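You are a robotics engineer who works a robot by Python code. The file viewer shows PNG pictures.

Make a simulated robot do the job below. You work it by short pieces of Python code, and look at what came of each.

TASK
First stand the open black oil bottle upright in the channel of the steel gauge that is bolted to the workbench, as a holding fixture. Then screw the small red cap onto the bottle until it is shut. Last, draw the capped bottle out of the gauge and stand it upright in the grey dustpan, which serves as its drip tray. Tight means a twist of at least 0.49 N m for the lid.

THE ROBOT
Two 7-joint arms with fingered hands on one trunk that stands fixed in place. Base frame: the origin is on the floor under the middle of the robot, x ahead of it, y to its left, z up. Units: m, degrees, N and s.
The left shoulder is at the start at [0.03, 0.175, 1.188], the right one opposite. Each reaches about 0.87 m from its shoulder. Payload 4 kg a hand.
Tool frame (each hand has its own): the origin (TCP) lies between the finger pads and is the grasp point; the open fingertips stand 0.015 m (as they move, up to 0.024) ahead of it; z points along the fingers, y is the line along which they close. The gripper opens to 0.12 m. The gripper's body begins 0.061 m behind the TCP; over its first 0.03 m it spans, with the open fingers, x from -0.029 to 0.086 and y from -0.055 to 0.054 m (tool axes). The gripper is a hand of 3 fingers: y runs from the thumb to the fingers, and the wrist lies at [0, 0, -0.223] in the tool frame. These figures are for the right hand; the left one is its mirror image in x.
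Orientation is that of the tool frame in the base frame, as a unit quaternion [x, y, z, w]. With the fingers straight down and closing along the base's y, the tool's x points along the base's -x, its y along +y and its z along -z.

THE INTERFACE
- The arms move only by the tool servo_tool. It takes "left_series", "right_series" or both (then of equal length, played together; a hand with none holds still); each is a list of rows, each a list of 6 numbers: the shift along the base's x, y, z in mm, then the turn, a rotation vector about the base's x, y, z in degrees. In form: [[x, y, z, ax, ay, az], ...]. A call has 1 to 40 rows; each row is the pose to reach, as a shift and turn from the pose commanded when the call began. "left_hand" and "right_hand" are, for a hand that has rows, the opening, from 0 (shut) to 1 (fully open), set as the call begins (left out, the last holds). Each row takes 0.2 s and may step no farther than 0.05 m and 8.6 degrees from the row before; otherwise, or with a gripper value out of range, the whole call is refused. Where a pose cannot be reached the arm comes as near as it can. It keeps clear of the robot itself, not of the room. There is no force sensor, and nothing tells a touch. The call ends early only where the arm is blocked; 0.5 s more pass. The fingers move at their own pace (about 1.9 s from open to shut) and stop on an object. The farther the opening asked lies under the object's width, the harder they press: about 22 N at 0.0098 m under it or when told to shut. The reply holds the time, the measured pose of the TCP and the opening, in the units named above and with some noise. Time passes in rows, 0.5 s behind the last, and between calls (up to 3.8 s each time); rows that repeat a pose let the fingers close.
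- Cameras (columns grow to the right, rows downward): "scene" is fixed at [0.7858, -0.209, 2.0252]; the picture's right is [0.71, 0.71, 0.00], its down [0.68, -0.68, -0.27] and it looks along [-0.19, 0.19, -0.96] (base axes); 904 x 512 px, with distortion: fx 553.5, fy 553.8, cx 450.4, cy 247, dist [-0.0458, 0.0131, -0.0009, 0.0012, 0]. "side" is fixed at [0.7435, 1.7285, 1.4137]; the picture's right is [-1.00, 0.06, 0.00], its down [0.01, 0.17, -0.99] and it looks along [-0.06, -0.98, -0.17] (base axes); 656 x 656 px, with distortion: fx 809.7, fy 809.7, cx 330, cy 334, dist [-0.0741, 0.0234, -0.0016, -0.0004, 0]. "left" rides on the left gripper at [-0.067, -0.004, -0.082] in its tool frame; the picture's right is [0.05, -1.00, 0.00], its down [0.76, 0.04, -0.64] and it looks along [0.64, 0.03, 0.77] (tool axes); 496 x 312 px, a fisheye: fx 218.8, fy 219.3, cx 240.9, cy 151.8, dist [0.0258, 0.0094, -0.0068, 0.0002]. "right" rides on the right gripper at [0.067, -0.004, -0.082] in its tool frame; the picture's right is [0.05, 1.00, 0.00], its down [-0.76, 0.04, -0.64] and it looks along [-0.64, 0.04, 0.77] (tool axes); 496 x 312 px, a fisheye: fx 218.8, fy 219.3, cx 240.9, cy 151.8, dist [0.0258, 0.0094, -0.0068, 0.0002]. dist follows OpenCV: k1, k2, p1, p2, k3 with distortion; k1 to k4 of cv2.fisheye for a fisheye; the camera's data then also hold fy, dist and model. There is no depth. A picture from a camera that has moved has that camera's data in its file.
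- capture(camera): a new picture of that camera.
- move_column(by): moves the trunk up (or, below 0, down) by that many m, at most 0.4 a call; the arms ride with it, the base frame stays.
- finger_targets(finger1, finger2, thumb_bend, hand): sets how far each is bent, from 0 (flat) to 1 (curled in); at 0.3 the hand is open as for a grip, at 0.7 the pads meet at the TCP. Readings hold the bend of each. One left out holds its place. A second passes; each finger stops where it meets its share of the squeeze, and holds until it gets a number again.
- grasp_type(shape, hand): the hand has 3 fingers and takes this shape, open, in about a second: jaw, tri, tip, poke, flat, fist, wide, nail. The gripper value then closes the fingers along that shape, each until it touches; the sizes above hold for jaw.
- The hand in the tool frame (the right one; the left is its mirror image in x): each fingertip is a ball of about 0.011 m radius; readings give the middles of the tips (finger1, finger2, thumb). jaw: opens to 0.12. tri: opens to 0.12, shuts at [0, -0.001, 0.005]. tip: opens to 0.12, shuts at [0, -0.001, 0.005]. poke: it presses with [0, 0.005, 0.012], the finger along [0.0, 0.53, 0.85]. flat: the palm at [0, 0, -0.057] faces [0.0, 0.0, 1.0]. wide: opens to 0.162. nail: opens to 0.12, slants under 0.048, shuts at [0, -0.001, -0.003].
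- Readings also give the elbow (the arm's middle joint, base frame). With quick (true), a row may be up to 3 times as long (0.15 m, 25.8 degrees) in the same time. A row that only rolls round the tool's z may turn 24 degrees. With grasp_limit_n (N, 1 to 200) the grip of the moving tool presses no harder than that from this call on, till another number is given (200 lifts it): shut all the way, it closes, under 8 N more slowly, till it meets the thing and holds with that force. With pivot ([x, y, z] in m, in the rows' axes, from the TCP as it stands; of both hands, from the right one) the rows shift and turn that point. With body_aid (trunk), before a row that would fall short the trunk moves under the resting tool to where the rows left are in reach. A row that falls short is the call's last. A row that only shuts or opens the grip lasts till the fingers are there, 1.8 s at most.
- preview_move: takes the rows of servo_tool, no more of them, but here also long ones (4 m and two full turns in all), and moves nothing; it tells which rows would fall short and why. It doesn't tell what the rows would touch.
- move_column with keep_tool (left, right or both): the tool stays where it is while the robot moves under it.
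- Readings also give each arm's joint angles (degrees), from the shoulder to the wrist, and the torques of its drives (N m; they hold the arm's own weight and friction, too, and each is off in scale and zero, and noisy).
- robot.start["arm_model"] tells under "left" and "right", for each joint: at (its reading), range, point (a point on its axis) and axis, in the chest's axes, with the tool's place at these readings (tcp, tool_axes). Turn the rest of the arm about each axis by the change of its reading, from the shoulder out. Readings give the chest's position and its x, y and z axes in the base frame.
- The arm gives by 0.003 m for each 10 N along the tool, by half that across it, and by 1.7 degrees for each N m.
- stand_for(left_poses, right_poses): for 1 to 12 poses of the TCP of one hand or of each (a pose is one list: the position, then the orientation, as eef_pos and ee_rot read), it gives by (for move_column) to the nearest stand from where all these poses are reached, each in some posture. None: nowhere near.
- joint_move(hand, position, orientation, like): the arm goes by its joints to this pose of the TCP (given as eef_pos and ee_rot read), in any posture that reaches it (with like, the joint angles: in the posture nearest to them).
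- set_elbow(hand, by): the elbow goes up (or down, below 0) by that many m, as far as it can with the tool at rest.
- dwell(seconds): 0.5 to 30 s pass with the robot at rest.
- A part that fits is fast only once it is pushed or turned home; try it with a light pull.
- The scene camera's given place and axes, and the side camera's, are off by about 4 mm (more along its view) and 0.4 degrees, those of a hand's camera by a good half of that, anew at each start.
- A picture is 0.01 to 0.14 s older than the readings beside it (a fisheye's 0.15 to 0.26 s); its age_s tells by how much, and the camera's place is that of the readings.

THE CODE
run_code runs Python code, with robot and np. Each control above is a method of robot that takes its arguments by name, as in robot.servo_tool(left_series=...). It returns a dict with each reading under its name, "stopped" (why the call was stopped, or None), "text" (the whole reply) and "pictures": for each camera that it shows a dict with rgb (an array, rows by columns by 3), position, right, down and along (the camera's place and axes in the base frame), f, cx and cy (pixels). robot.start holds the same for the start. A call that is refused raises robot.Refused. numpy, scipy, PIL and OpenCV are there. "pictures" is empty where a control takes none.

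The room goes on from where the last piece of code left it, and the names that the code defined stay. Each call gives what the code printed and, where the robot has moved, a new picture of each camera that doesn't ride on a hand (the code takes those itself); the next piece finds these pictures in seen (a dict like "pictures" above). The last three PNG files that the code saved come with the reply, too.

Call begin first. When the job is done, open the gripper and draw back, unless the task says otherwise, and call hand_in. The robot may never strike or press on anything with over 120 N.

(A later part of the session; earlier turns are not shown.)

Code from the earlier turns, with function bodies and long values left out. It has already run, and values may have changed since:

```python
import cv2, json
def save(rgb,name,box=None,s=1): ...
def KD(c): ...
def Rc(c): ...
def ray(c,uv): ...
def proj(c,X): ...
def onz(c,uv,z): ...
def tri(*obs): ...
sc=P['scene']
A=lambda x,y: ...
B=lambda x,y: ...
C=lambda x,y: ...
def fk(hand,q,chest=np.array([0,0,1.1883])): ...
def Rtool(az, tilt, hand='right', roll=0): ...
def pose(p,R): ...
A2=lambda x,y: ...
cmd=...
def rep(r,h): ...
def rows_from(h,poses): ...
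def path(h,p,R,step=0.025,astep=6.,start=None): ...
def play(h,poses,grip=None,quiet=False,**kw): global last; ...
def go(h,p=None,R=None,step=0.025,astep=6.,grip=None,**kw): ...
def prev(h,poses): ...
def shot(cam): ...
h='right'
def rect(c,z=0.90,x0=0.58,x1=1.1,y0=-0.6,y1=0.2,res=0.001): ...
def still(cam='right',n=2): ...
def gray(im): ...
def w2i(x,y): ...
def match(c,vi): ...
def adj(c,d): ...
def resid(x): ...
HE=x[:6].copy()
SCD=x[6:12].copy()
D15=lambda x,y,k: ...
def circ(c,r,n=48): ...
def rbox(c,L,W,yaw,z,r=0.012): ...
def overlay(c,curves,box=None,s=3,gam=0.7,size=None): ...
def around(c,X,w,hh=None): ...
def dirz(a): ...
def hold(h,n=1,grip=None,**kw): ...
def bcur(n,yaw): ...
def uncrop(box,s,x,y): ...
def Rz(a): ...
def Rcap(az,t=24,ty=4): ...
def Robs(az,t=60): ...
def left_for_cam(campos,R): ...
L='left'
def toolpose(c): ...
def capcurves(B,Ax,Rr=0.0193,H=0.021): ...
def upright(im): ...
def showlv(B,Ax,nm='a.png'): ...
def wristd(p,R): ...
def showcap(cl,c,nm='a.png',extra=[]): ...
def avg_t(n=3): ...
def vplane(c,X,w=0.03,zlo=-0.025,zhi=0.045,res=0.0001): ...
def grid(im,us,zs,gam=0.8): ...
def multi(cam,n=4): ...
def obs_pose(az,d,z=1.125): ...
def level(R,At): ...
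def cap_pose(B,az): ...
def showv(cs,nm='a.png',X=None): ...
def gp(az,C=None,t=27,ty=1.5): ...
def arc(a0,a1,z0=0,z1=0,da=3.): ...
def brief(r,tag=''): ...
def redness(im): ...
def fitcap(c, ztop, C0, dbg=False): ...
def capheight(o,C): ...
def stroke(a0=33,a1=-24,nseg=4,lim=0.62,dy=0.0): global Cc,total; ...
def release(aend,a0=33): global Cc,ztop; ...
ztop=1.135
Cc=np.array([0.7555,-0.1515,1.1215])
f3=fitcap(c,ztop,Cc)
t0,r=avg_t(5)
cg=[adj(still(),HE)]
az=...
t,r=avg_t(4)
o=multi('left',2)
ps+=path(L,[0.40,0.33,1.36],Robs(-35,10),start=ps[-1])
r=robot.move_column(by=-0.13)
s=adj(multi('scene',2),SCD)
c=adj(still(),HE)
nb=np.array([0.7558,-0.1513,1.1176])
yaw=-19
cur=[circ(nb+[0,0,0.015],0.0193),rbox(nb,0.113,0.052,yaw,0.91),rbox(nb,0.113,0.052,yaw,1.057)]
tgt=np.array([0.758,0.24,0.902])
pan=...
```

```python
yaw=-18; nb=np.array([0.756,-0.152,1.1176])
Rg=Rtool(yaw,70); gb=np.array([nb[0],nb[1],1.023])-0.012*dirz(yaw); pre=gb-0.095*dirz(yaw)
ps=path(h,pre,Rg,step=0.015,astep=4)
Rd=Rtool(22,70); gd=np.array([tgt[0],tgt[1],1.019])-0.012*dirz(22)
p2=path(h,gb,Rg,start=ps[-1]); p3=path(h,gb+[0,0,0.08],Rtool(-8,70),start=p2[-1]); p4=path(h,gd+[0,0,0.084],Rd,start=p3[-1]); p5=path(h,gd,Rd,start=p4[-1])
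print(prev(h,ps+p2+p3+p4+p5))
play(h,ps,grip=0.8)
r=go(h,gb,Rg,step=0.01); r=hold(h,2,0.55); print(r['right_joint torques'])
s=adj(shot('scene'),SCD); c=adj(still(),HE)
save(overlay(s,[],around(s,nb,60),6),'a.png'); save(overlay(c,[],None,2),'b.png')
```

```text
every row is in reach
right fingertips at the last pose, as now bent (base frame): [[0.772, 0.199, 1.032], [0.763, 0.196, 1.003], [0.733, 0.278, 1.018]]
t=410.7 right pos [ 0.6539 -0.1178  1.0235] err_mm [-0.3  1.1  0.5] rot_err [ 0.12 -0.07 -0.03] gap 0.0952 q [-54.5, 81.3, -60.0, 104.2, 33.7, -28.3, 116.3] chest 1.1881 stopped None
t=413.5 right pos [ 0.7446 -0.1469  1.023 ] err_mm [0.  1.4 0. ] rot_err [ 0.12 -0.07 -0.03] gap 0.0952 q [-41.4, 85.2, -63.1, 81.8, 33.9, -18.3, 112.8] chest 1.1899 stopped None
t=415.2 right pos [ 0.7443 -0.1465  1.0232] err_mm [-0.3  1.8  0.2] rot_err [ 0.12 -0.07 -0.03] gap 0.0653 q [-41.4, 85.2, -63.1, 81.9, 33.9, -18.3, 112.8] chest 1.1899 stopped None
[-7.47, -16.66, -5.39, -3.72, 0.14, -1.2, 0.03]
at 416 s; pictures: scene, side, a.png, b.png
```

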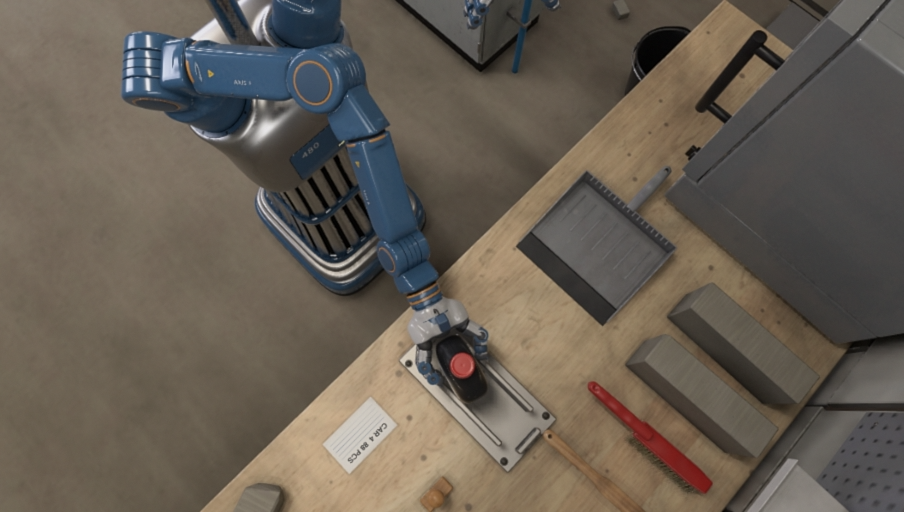

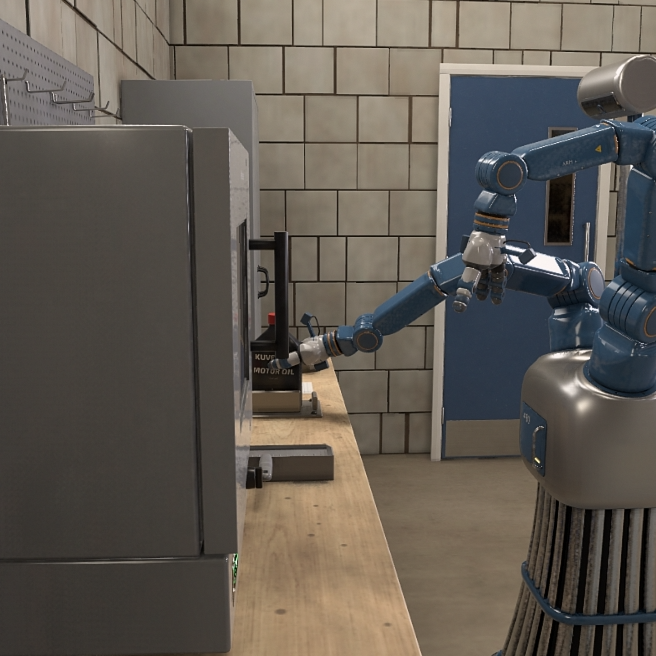

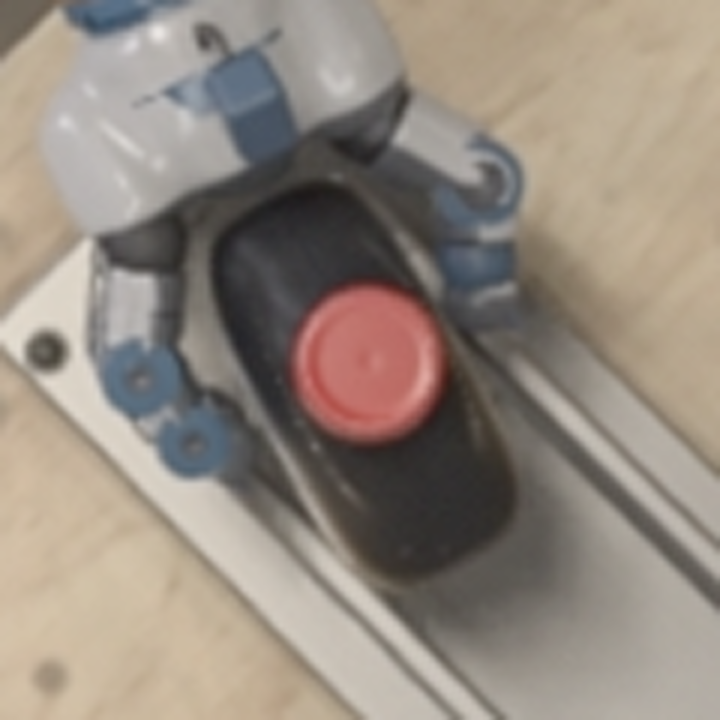

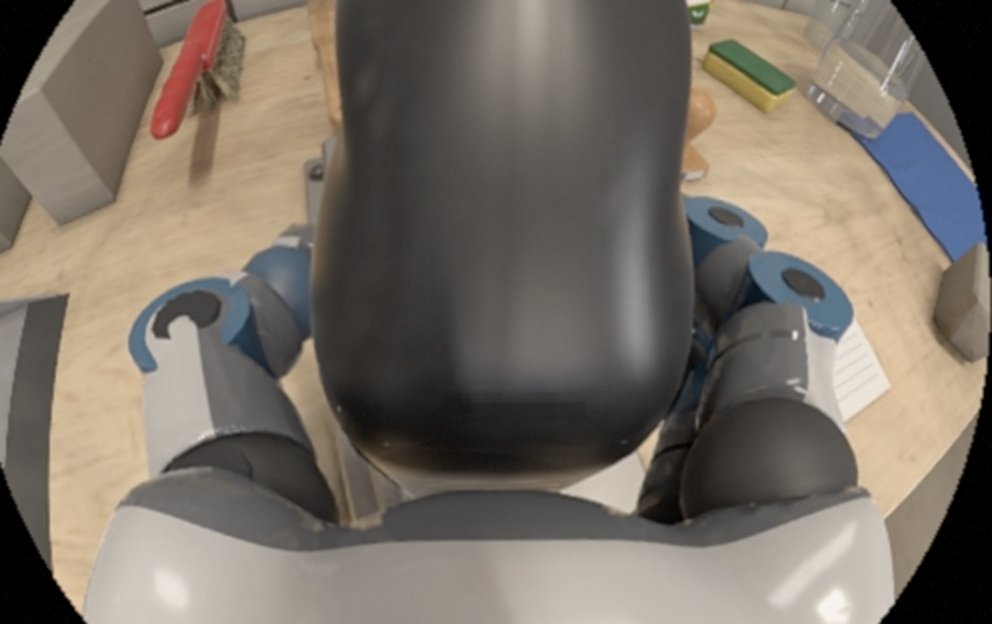

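```python
go(L,[0.38,0.39,1.27],cmd[L][1])
r=robot.set_elbow(hand='right',by=0.05); rep(r,h); print(r['right_elbow'])
r=hold(h,6,0.0,grasp_limit_n=200); r=robot.dwell(seconds=1.5); brief(r,'grip')
c0=adj(still(),HE)
def bp(cen,az): return np.array(cen)-0.012*dirz(az),Rtool(az,70)
r=go(h,*bp([nb[0],nb[1],1.026],-12),step=0.003,astep=1.5,quiet=True); brief(r,'unwedge')
r=go(h,*bp([nb[0],nb[1],1.038],-6),step=0.003,astep=1.5,quiet=True); brief(r,'lift')
c=adj(still(),HE); s3=shot('side')
save(np.hstack([overlay(c0,[],None,1.5),overlay(c,[],None,1.5)]),'a.png'); save(overlay(s3,[],(235,280,345,430),6),'b.png')
```

```text
t=416.9 left pos [0.3818 0.3905 1.2706] err_mm [1.8 0.5 0.6] rot_err [-0.33 -0.   -0.07] gap 0.12 q [28.7, -0.5, 7.9, 91.6, -10.2, 76.4, -146.0] chest 1.1899 stopped None
t=418.2 right pos [ 0.7459 -0.1462  1.0241] err_mm [1.3 2.1 1.1] rot_err [ 0.12 -0.07 -0.03] gap 0.0654 q [-30.7, 71.5, -39.6, 82.0, 45.7, -30.5, 77.9] chest 1.1879 stopped None
[0.3199, -0.0654, 1.3137]
t=420.3 right pos [ 0.7445 -0.1471  1.0235] err_mm [-0.1  1.2  0.5] rot_err [ 0.1   0.03 -0.2 ] gap 0.052 q [-30.7, 71.6, -39.7, 81.8, 45.7, -30.3, 78.0] chest 1.1879 stopped None
grip err [-0.1  1.2  0.5] rot [ 0.1   0.03 -0.2 ] gap 0.052 tq [-7.25, -17.0, -2.42, -4.7, -0.01, -1.14, 0.04] tips [[15.0, 37.1, 5.2], [-14.9, 35.8, 5.1], [0.4, -38.1, 2.2]] 
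unwedge err [ 0.5 -1.1 -0.9] rot [-0.04  0.32 -0.11] gap 0.0518 tq [-9.71, -21.1, -2.08, -8.29, -0.28, -2.92, 0.15] tips [[13.9, 35.6, 5.1], [-15.2, 35.9, 5.3], [0.4, -38.1, 2.2]] 
lift err [ 0.1  0.  -1. ] rot [-0.14  0.15  0.02] gap 0.0516 tq [-8.87, -21.08, -1.35, -9.57, -0.02, -3.21, 0.06] tips [[13.9, 35.6, 5.1], [-15.2, 35.9, 5.3], [0.4, -38.1, 2.2]]
at 426 s; pictures: scene, side, a.png, b.png
```

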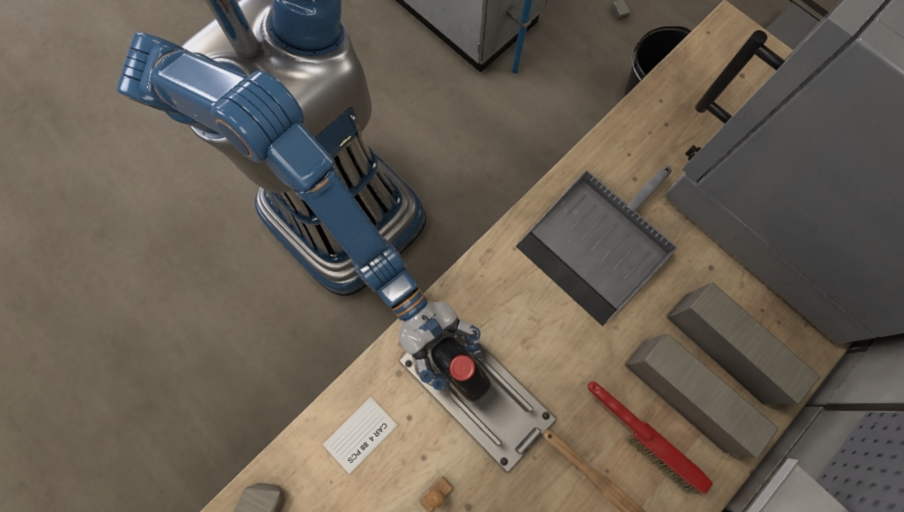

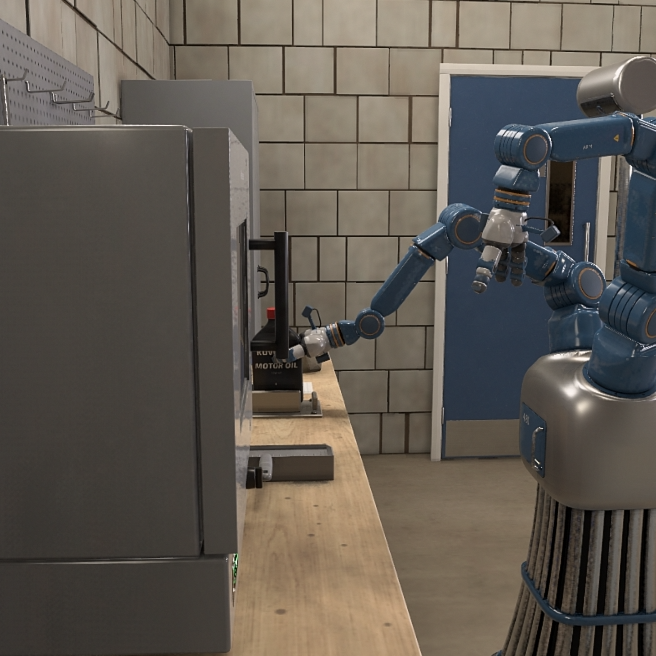

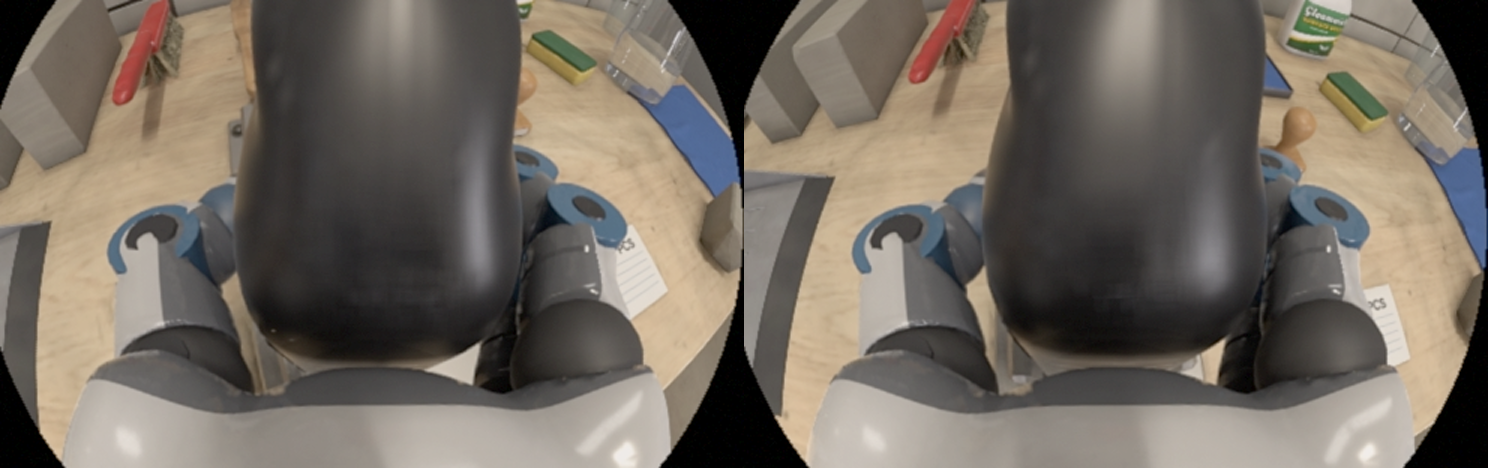

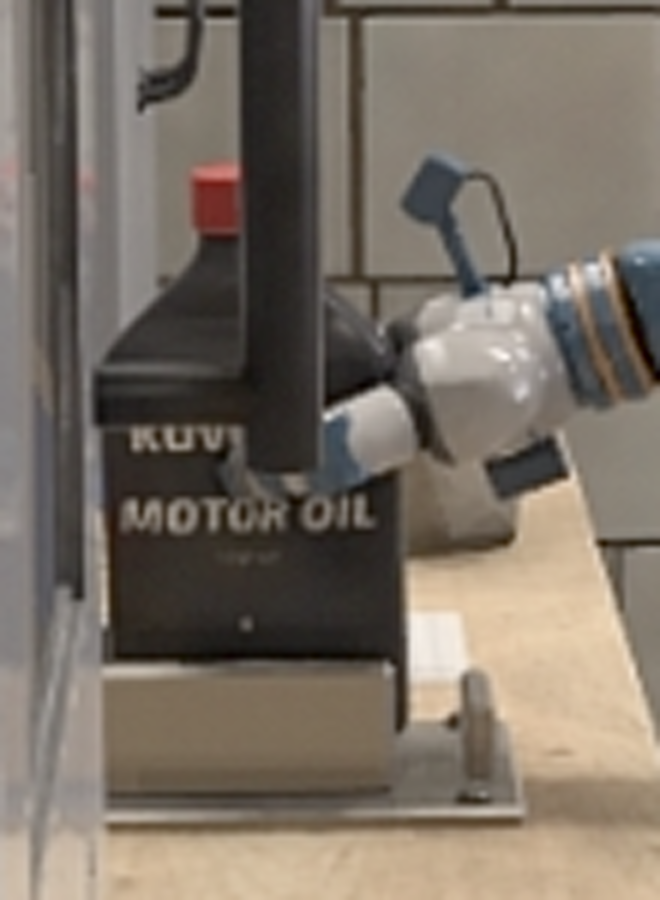

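```python
r=go(h,*bp([nb[0],nb[1],1.10],-3),step=0.008,astep=1.5,quiet=True); brief(r,'up')
r=go(h,*bp([0.755,0.05,1.10],10),step=0.014,astep=1.5); print(r['right_elbow'],r['right_joint torques'])
r=go(h,*bp([0.758,0.24,1.09],22),step=0.014,astep=1.5); print(r['right_elbow'],r['right_joint torques'])
r=go(h,*bp([0.758,0.24,1.04],22),step=0.008,astep=1.5); print(r['right_joint torques'])
s=adj(multi('scene',2),SCD); s3=shot('side'); c=adj(still(),HE)
n1=np.array([0.758,0.24,1.1346])
save(overlay(s,bcur(n1,22)+pan[:1],around(s,[0.77,0.23,1.0],95),4.5),'a.png'); save(overlay(s3,bcur(n1,22),(225,300,365,500),5),'b.png')
```

```text
up err [-0.4  1.7 -0.3] rot [-0.17  0.46 -0.34] gap 0.0516 tq [-9.35, -21.17, -0.96, -10.23, 0.0, -3.29, -0.01] tips [[15.7, 36.0, 4.8], [-15.5, 35.6, 5.0], [0.4, -38.1, 2.2]] 
t=433.6 right pos [0.7422 0.0476 1.0983] err_mm [-1.  -0.3 -1.7] rot_err [ 0.18  0.12 -0.07] gap 0.0516 q [-36.3, 64.2, -29.0, 79.3, 19.5, -22.6, 82.6] chest 1.1889 stopped None
[0.2919, -0.054, 1.3572] [-9.98, -22.67, -1.84, -10.85, -0.07, -3.1, 0.04]
t=437.7 right pos [0.7459 0.2353 1.0909] err_mm [-1.  -0.2  0.9] rot_err [-0.1  -0.12 -0.13] gap 0.0516 q [-44.3, 85.8, -39.3, 45.4, 38.0, -3.9, 77.6] chest 1.1889 stopped None
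[0.2868, 0.0314, 1.2598] [-8.62, -26.56, -3.54, -10.68, -0.14, -3.31, 0.01]
t=439.9 right pos [0.7469 0.2374 1.0397] err_mm [ 0.   1.9 -0.3] rot_err [-0.02 -0.17 -0.21] gap 0.0516 q [-41.8, 91.0, -37.5, 42.4, 38.1, -7.3, 77.1] chest 1.1889 stopped None
[-9.23, -26.17, -2.5, -11.04, -0.11, -3.24, 0.07]
at 441 s; pictures: scene, side, a.png, b.png
```

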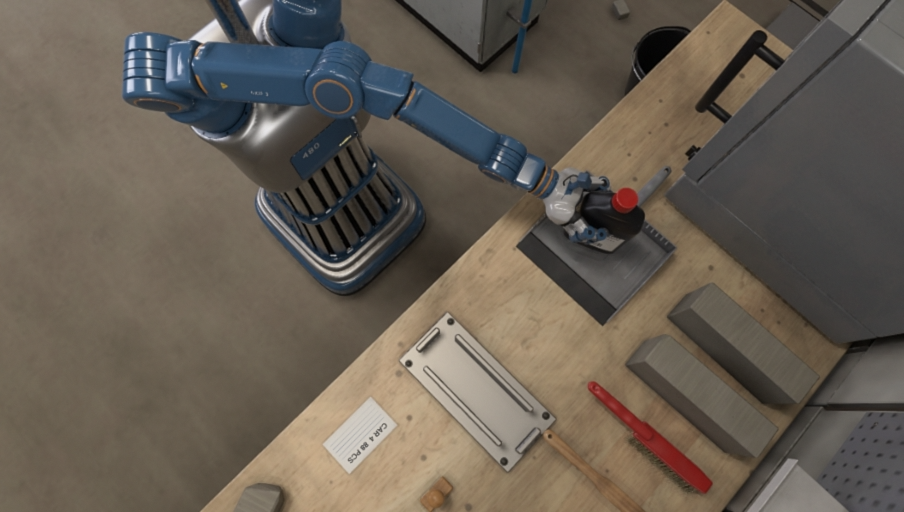

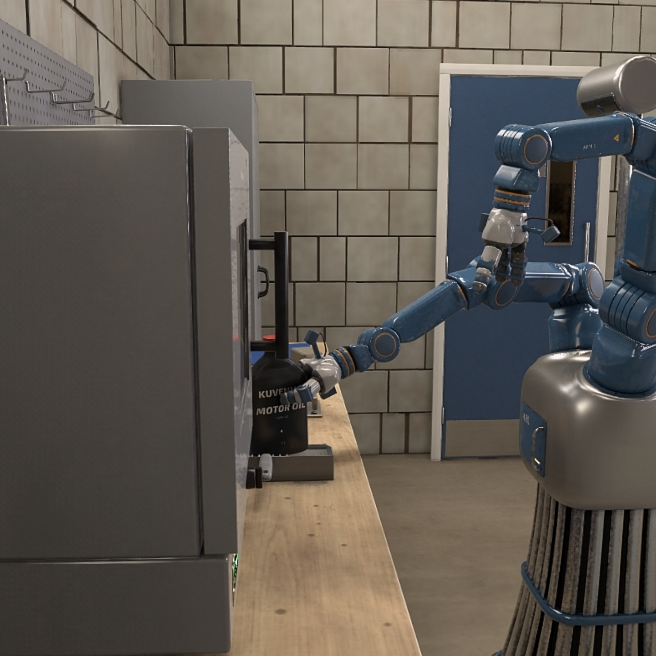

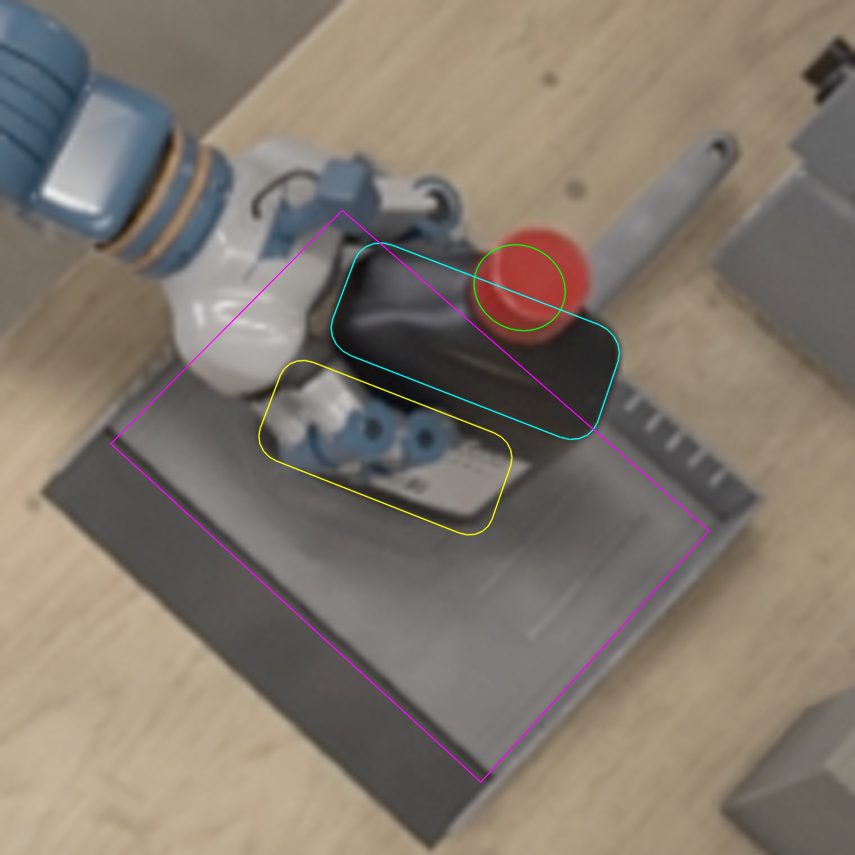

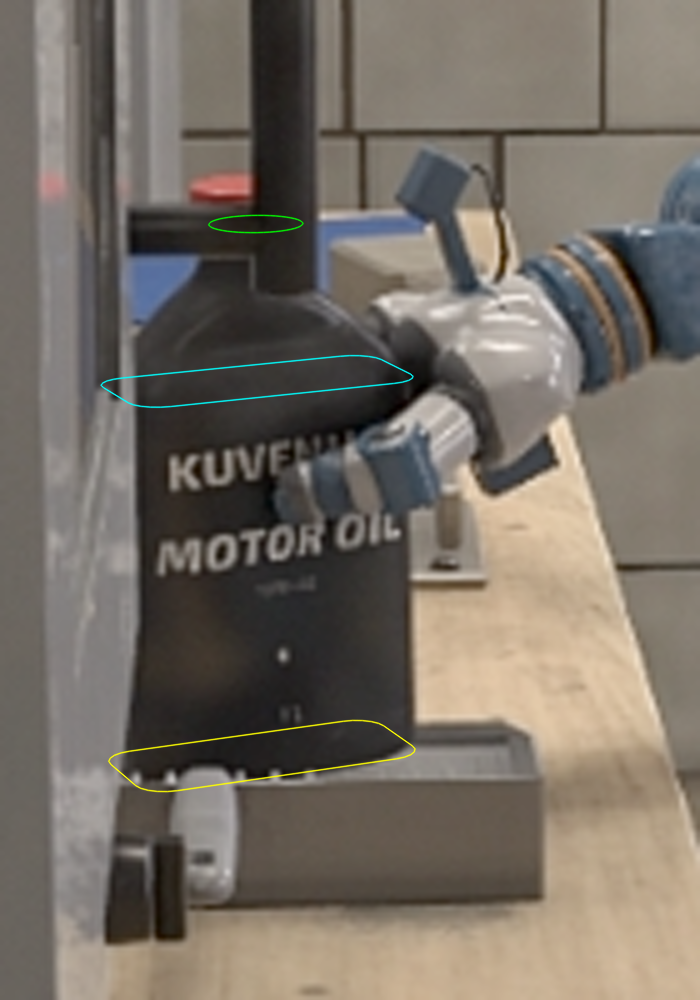

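```python
Rd=Rtool(22,71.2); pd=np.array([0.758,0.24,0])-0.012*dirz(22)
r=go(h,pd+[0,0,1.028],Rd,step=0.004,astep=1,quiet=True); brief(r,1.028)
for z in (1.025,1.022,1.020,1.0185,1.017,1.0155,1.014,1.0125,1.011):
    r=go(h,pd+[0,0,z],Rd,step=0.003,quiet=True); brief(r,z)
    if r['right_joint torques'][5]>-1.55: break
s3=shot('side'); s=adj(shot('scene'),SCD)
save(overlay(s,pan[:1],around(s,[0.77,0.23,1.0],95),4.5),'a.png'); save(overlay(s3,[],(225,300,365,500),5),'b.png')
```

```text
1.028 err [0.3 0.7 0.1] rot [-0.01 -0.07 -0.18] gap 0.0516 tq [-9.18, -26.29, -3.32, -11.23, 0.0, -3.16, 0.05] tips [[15.7, 36.0, 4.8], [-15.5, 35.6, 5.0], [0.4, -38.1, 2.2]] 
1.025 err [-0.3  0.3  0.4] rot [-0.04  0.09 -0.18] gap 0.0516 tq [-9.18, -26.59, -3.0, -10.77, 0.0, -3.29, 0.02] tips [[15.7, 36.0, 4.8], [-15.5, 35.6, 5.0], [0.4, -38.1, 2.2]] 
1.022 err [-1.4  0.2  0.9] rot [-0.01 -0.07 -0.18] gap 0.0516 tq [-9.28, -26.48, -2.92, -11.12, -0.03, -3.13, 0.03] tips [[15.7, 36.0, 4.8], [-15.5, 35.6, 5.0], [0.4, -38.1, 2.2]] 
1.02 err [-0.1  1.4  1.5] rot [-0.11  0.08 -0.09] gap 0.0516 tq [-8.47, -26.44, -2.9, -11.25, -0.14, -3.25, 0.02] tips [[15.7, 36.0, 4.8], [-15.5, 35.6, 5.0], [0.4, -38.1, 2.2]] 
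1.0185 err [0.7 0.5 1.7] rot [-0.08 -0.08 -0.09] gap 0.0516 tq [-8.44, -24.61, -2.46, -9.7, -0.13, -2.85, 0.04] tips [[15.7, 36.0, 4.8], [-15.5, 35.6, 5.0], [0.4, -38.1, 2.2]] 
1.017 err [0.5 0.6 3.1] rot [-0.01 -0.07 -0.18] gap 0.0516 tq [-8.8, -23.65, -2.63, -8.78, -0.04, -2.5, 0.02] tips [[16.1, 35.7, 5.0], [-15.5, 35.6, 5.0], [0.4, -38.1, 2.2]] 
1.0155 err [-1.8  1.   3.1] rot [ 0.19 -0.29 -0.21] gap 0.0516 tq [-7.29, -20.16, -0.79, -5.85, -0.24, -1.04, 0.06] tips [[16.1, 35.7, 5.0], [-13.8, 35.8, 4.9], [0.4, -38.1, 2.2]]
at 446 s; pictures: scene, side, a.png, b.png
```

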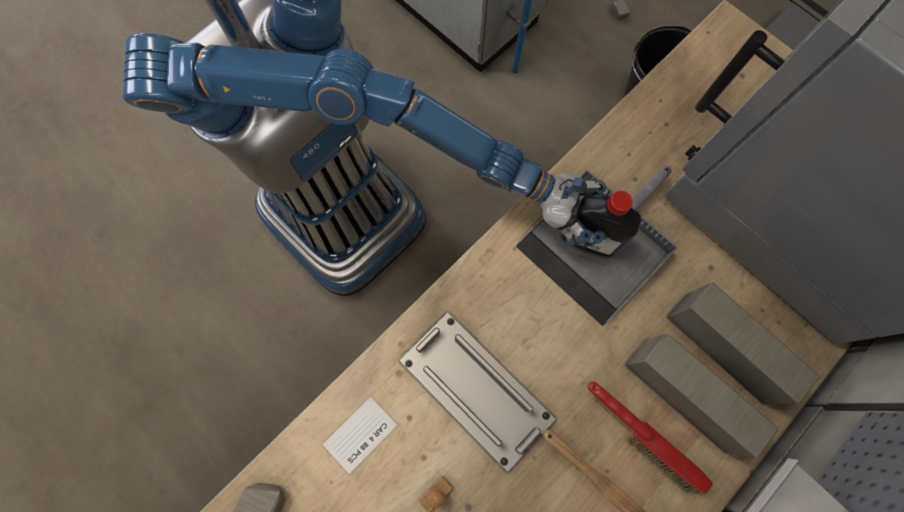

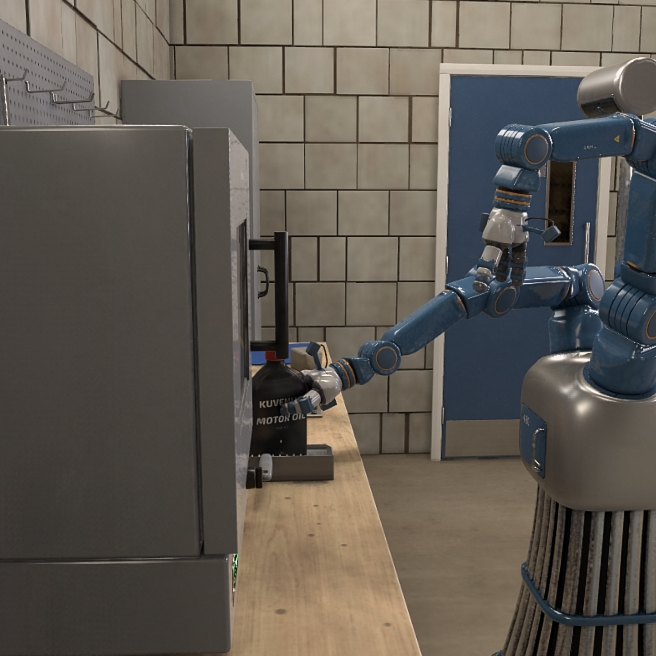

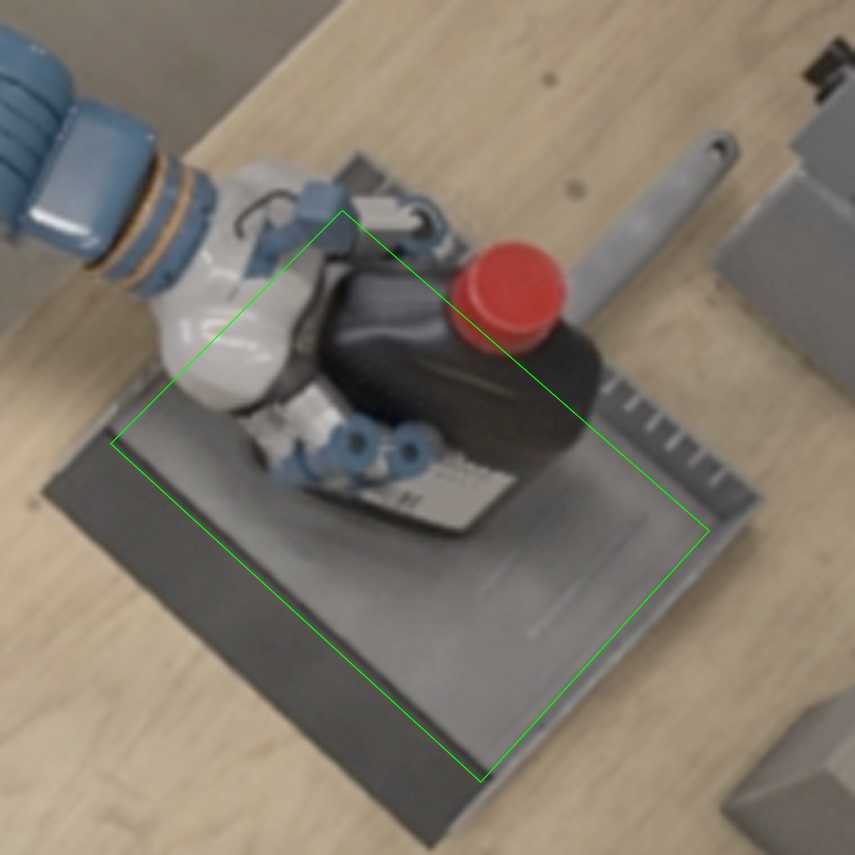

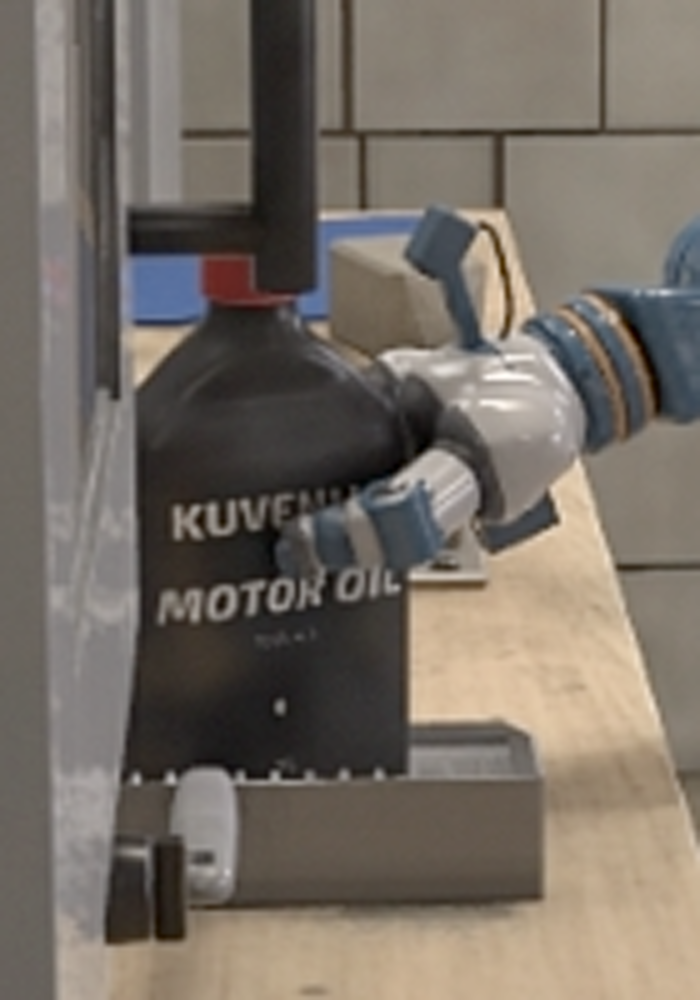

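```python
hold(h,2,0.48,quiet=True); r=hold(h,2,0.85,quiet=True); brief(r,'open')
go(h,pd-0.11*dirz(22)+[0,0,1.045],Rd,step=0.01)
go(h,[0.61,0.16,1.13],Rtool(25,75),step=0.015,grip=1.0)
c=adj(still(),HE)
go(h,[0.54,-0.06,1.2],Rtool(10,55),step=0.02,astep=3)
r=robot.dwell(seconds=3.0)
s=adj(multi('scene',2),SCD); s3=multi('side',2)
red=redness(s['rgb']); 
n1=np.array([0.758,0.241,1.112])
save(overlay(c,[],None,2),'a.png')
save(np.hstack([overlay(s,bcur(n1,22)[1:]+pan[:1],around(s,[0.77,0.23,1.0],95),4),overlay(s3,[],(225,315,365,505),4)]),'b.png')
dif=np.abs(cv2.GaussianBlur(s['rgb'].astype(np.float32),(0,0),1)*sc['rgb'].mean()/s['rgb'].mean()-cv2.GaussianBlur(sc['rgb'].astype(np.float32),(0,0),1)).max(2)
save(np.clip(dif*4,0,255),'c.png')
```

```text
open err [0.2 0.6 0.8] rot [ 0.05 -0.22 -0.02] gap 0.102 tq [-7.15, -20.69, -1.56, -6.56, -0.04, -1.24, 0.07] tips [[14.9, 61.5, 5.0], [-14.9, 61.4, 5.9], [0.1, -63.2, 2.8]] 
t=451.9 right pos [0.6446 0.1951 1.0466] err_mm [-0.3  0.8  1.6] rot_err [ 0.02 -0.22 -0.17] gap 0.1021 q [-48.8, 71.6, -26.3, 86.6, 18.9, -33.8, 87.3] chest 1.1879 stopped None
t=454.2 right pos [0.6085 0.161  1.1296] err_mm [-1.5  1.  -0.4] rot_err [-0.19  0.11  0.07] gap 0.1198 q [-50.4, 55.4, -25.8, 102.9, 10.0, -38.8, 88.2] chest 1.1877 stopped None
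t=458.3 right pos [ 0.5404 -0.0598  1.2005] err_mm [0.4 0.2 0.5] rot_err [-0.22 -0.    0.1 ] gap 0.1195 q [-67.7, 24.7, -55.5, 123.2, 20.3, -8.2, 72.5] chest 1.1889 stopped None
at 463 s; pictures: scene, side, a.png, b.png, c.png
```

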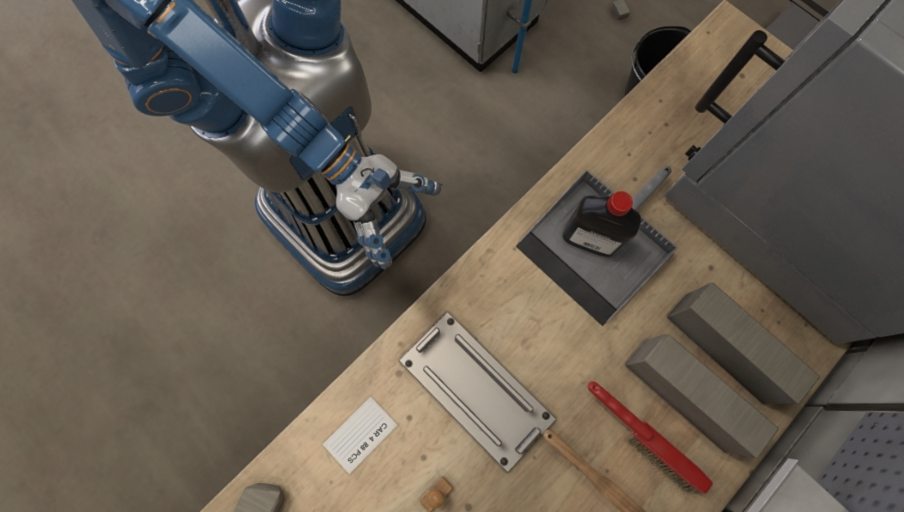

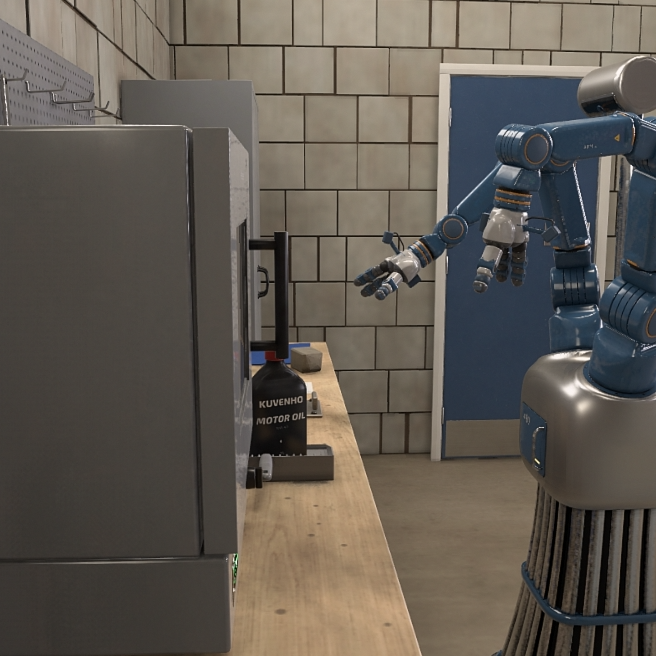

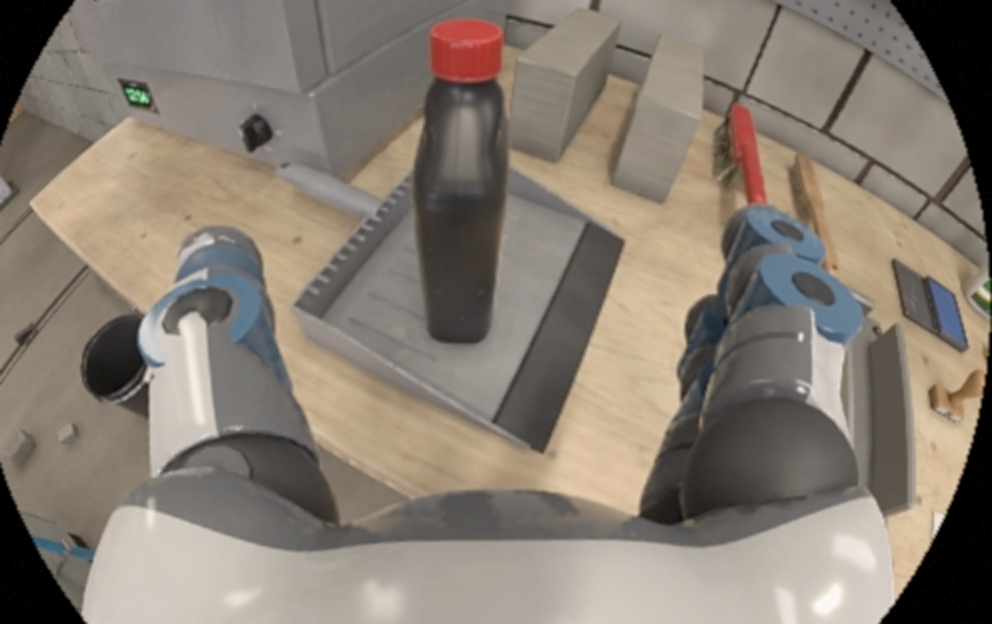

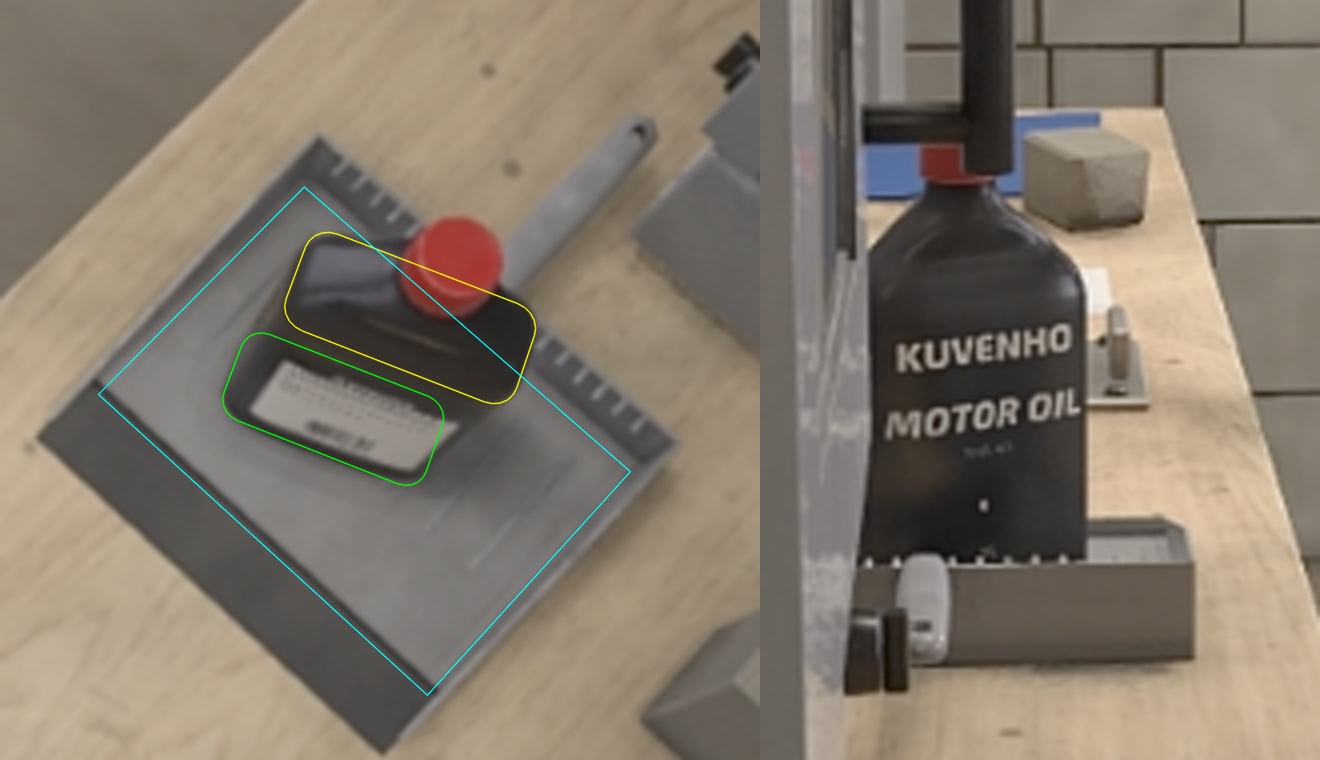

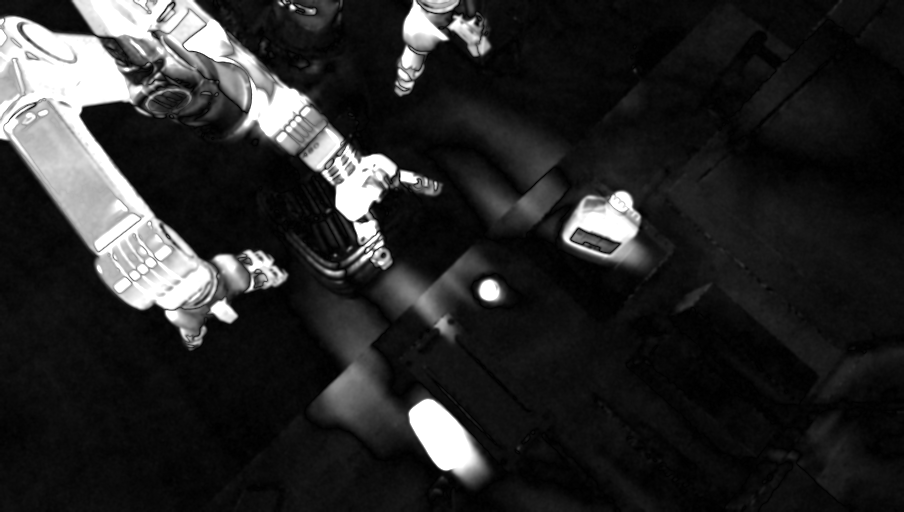

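Request:
hand_in()

```text
Handed in.
```

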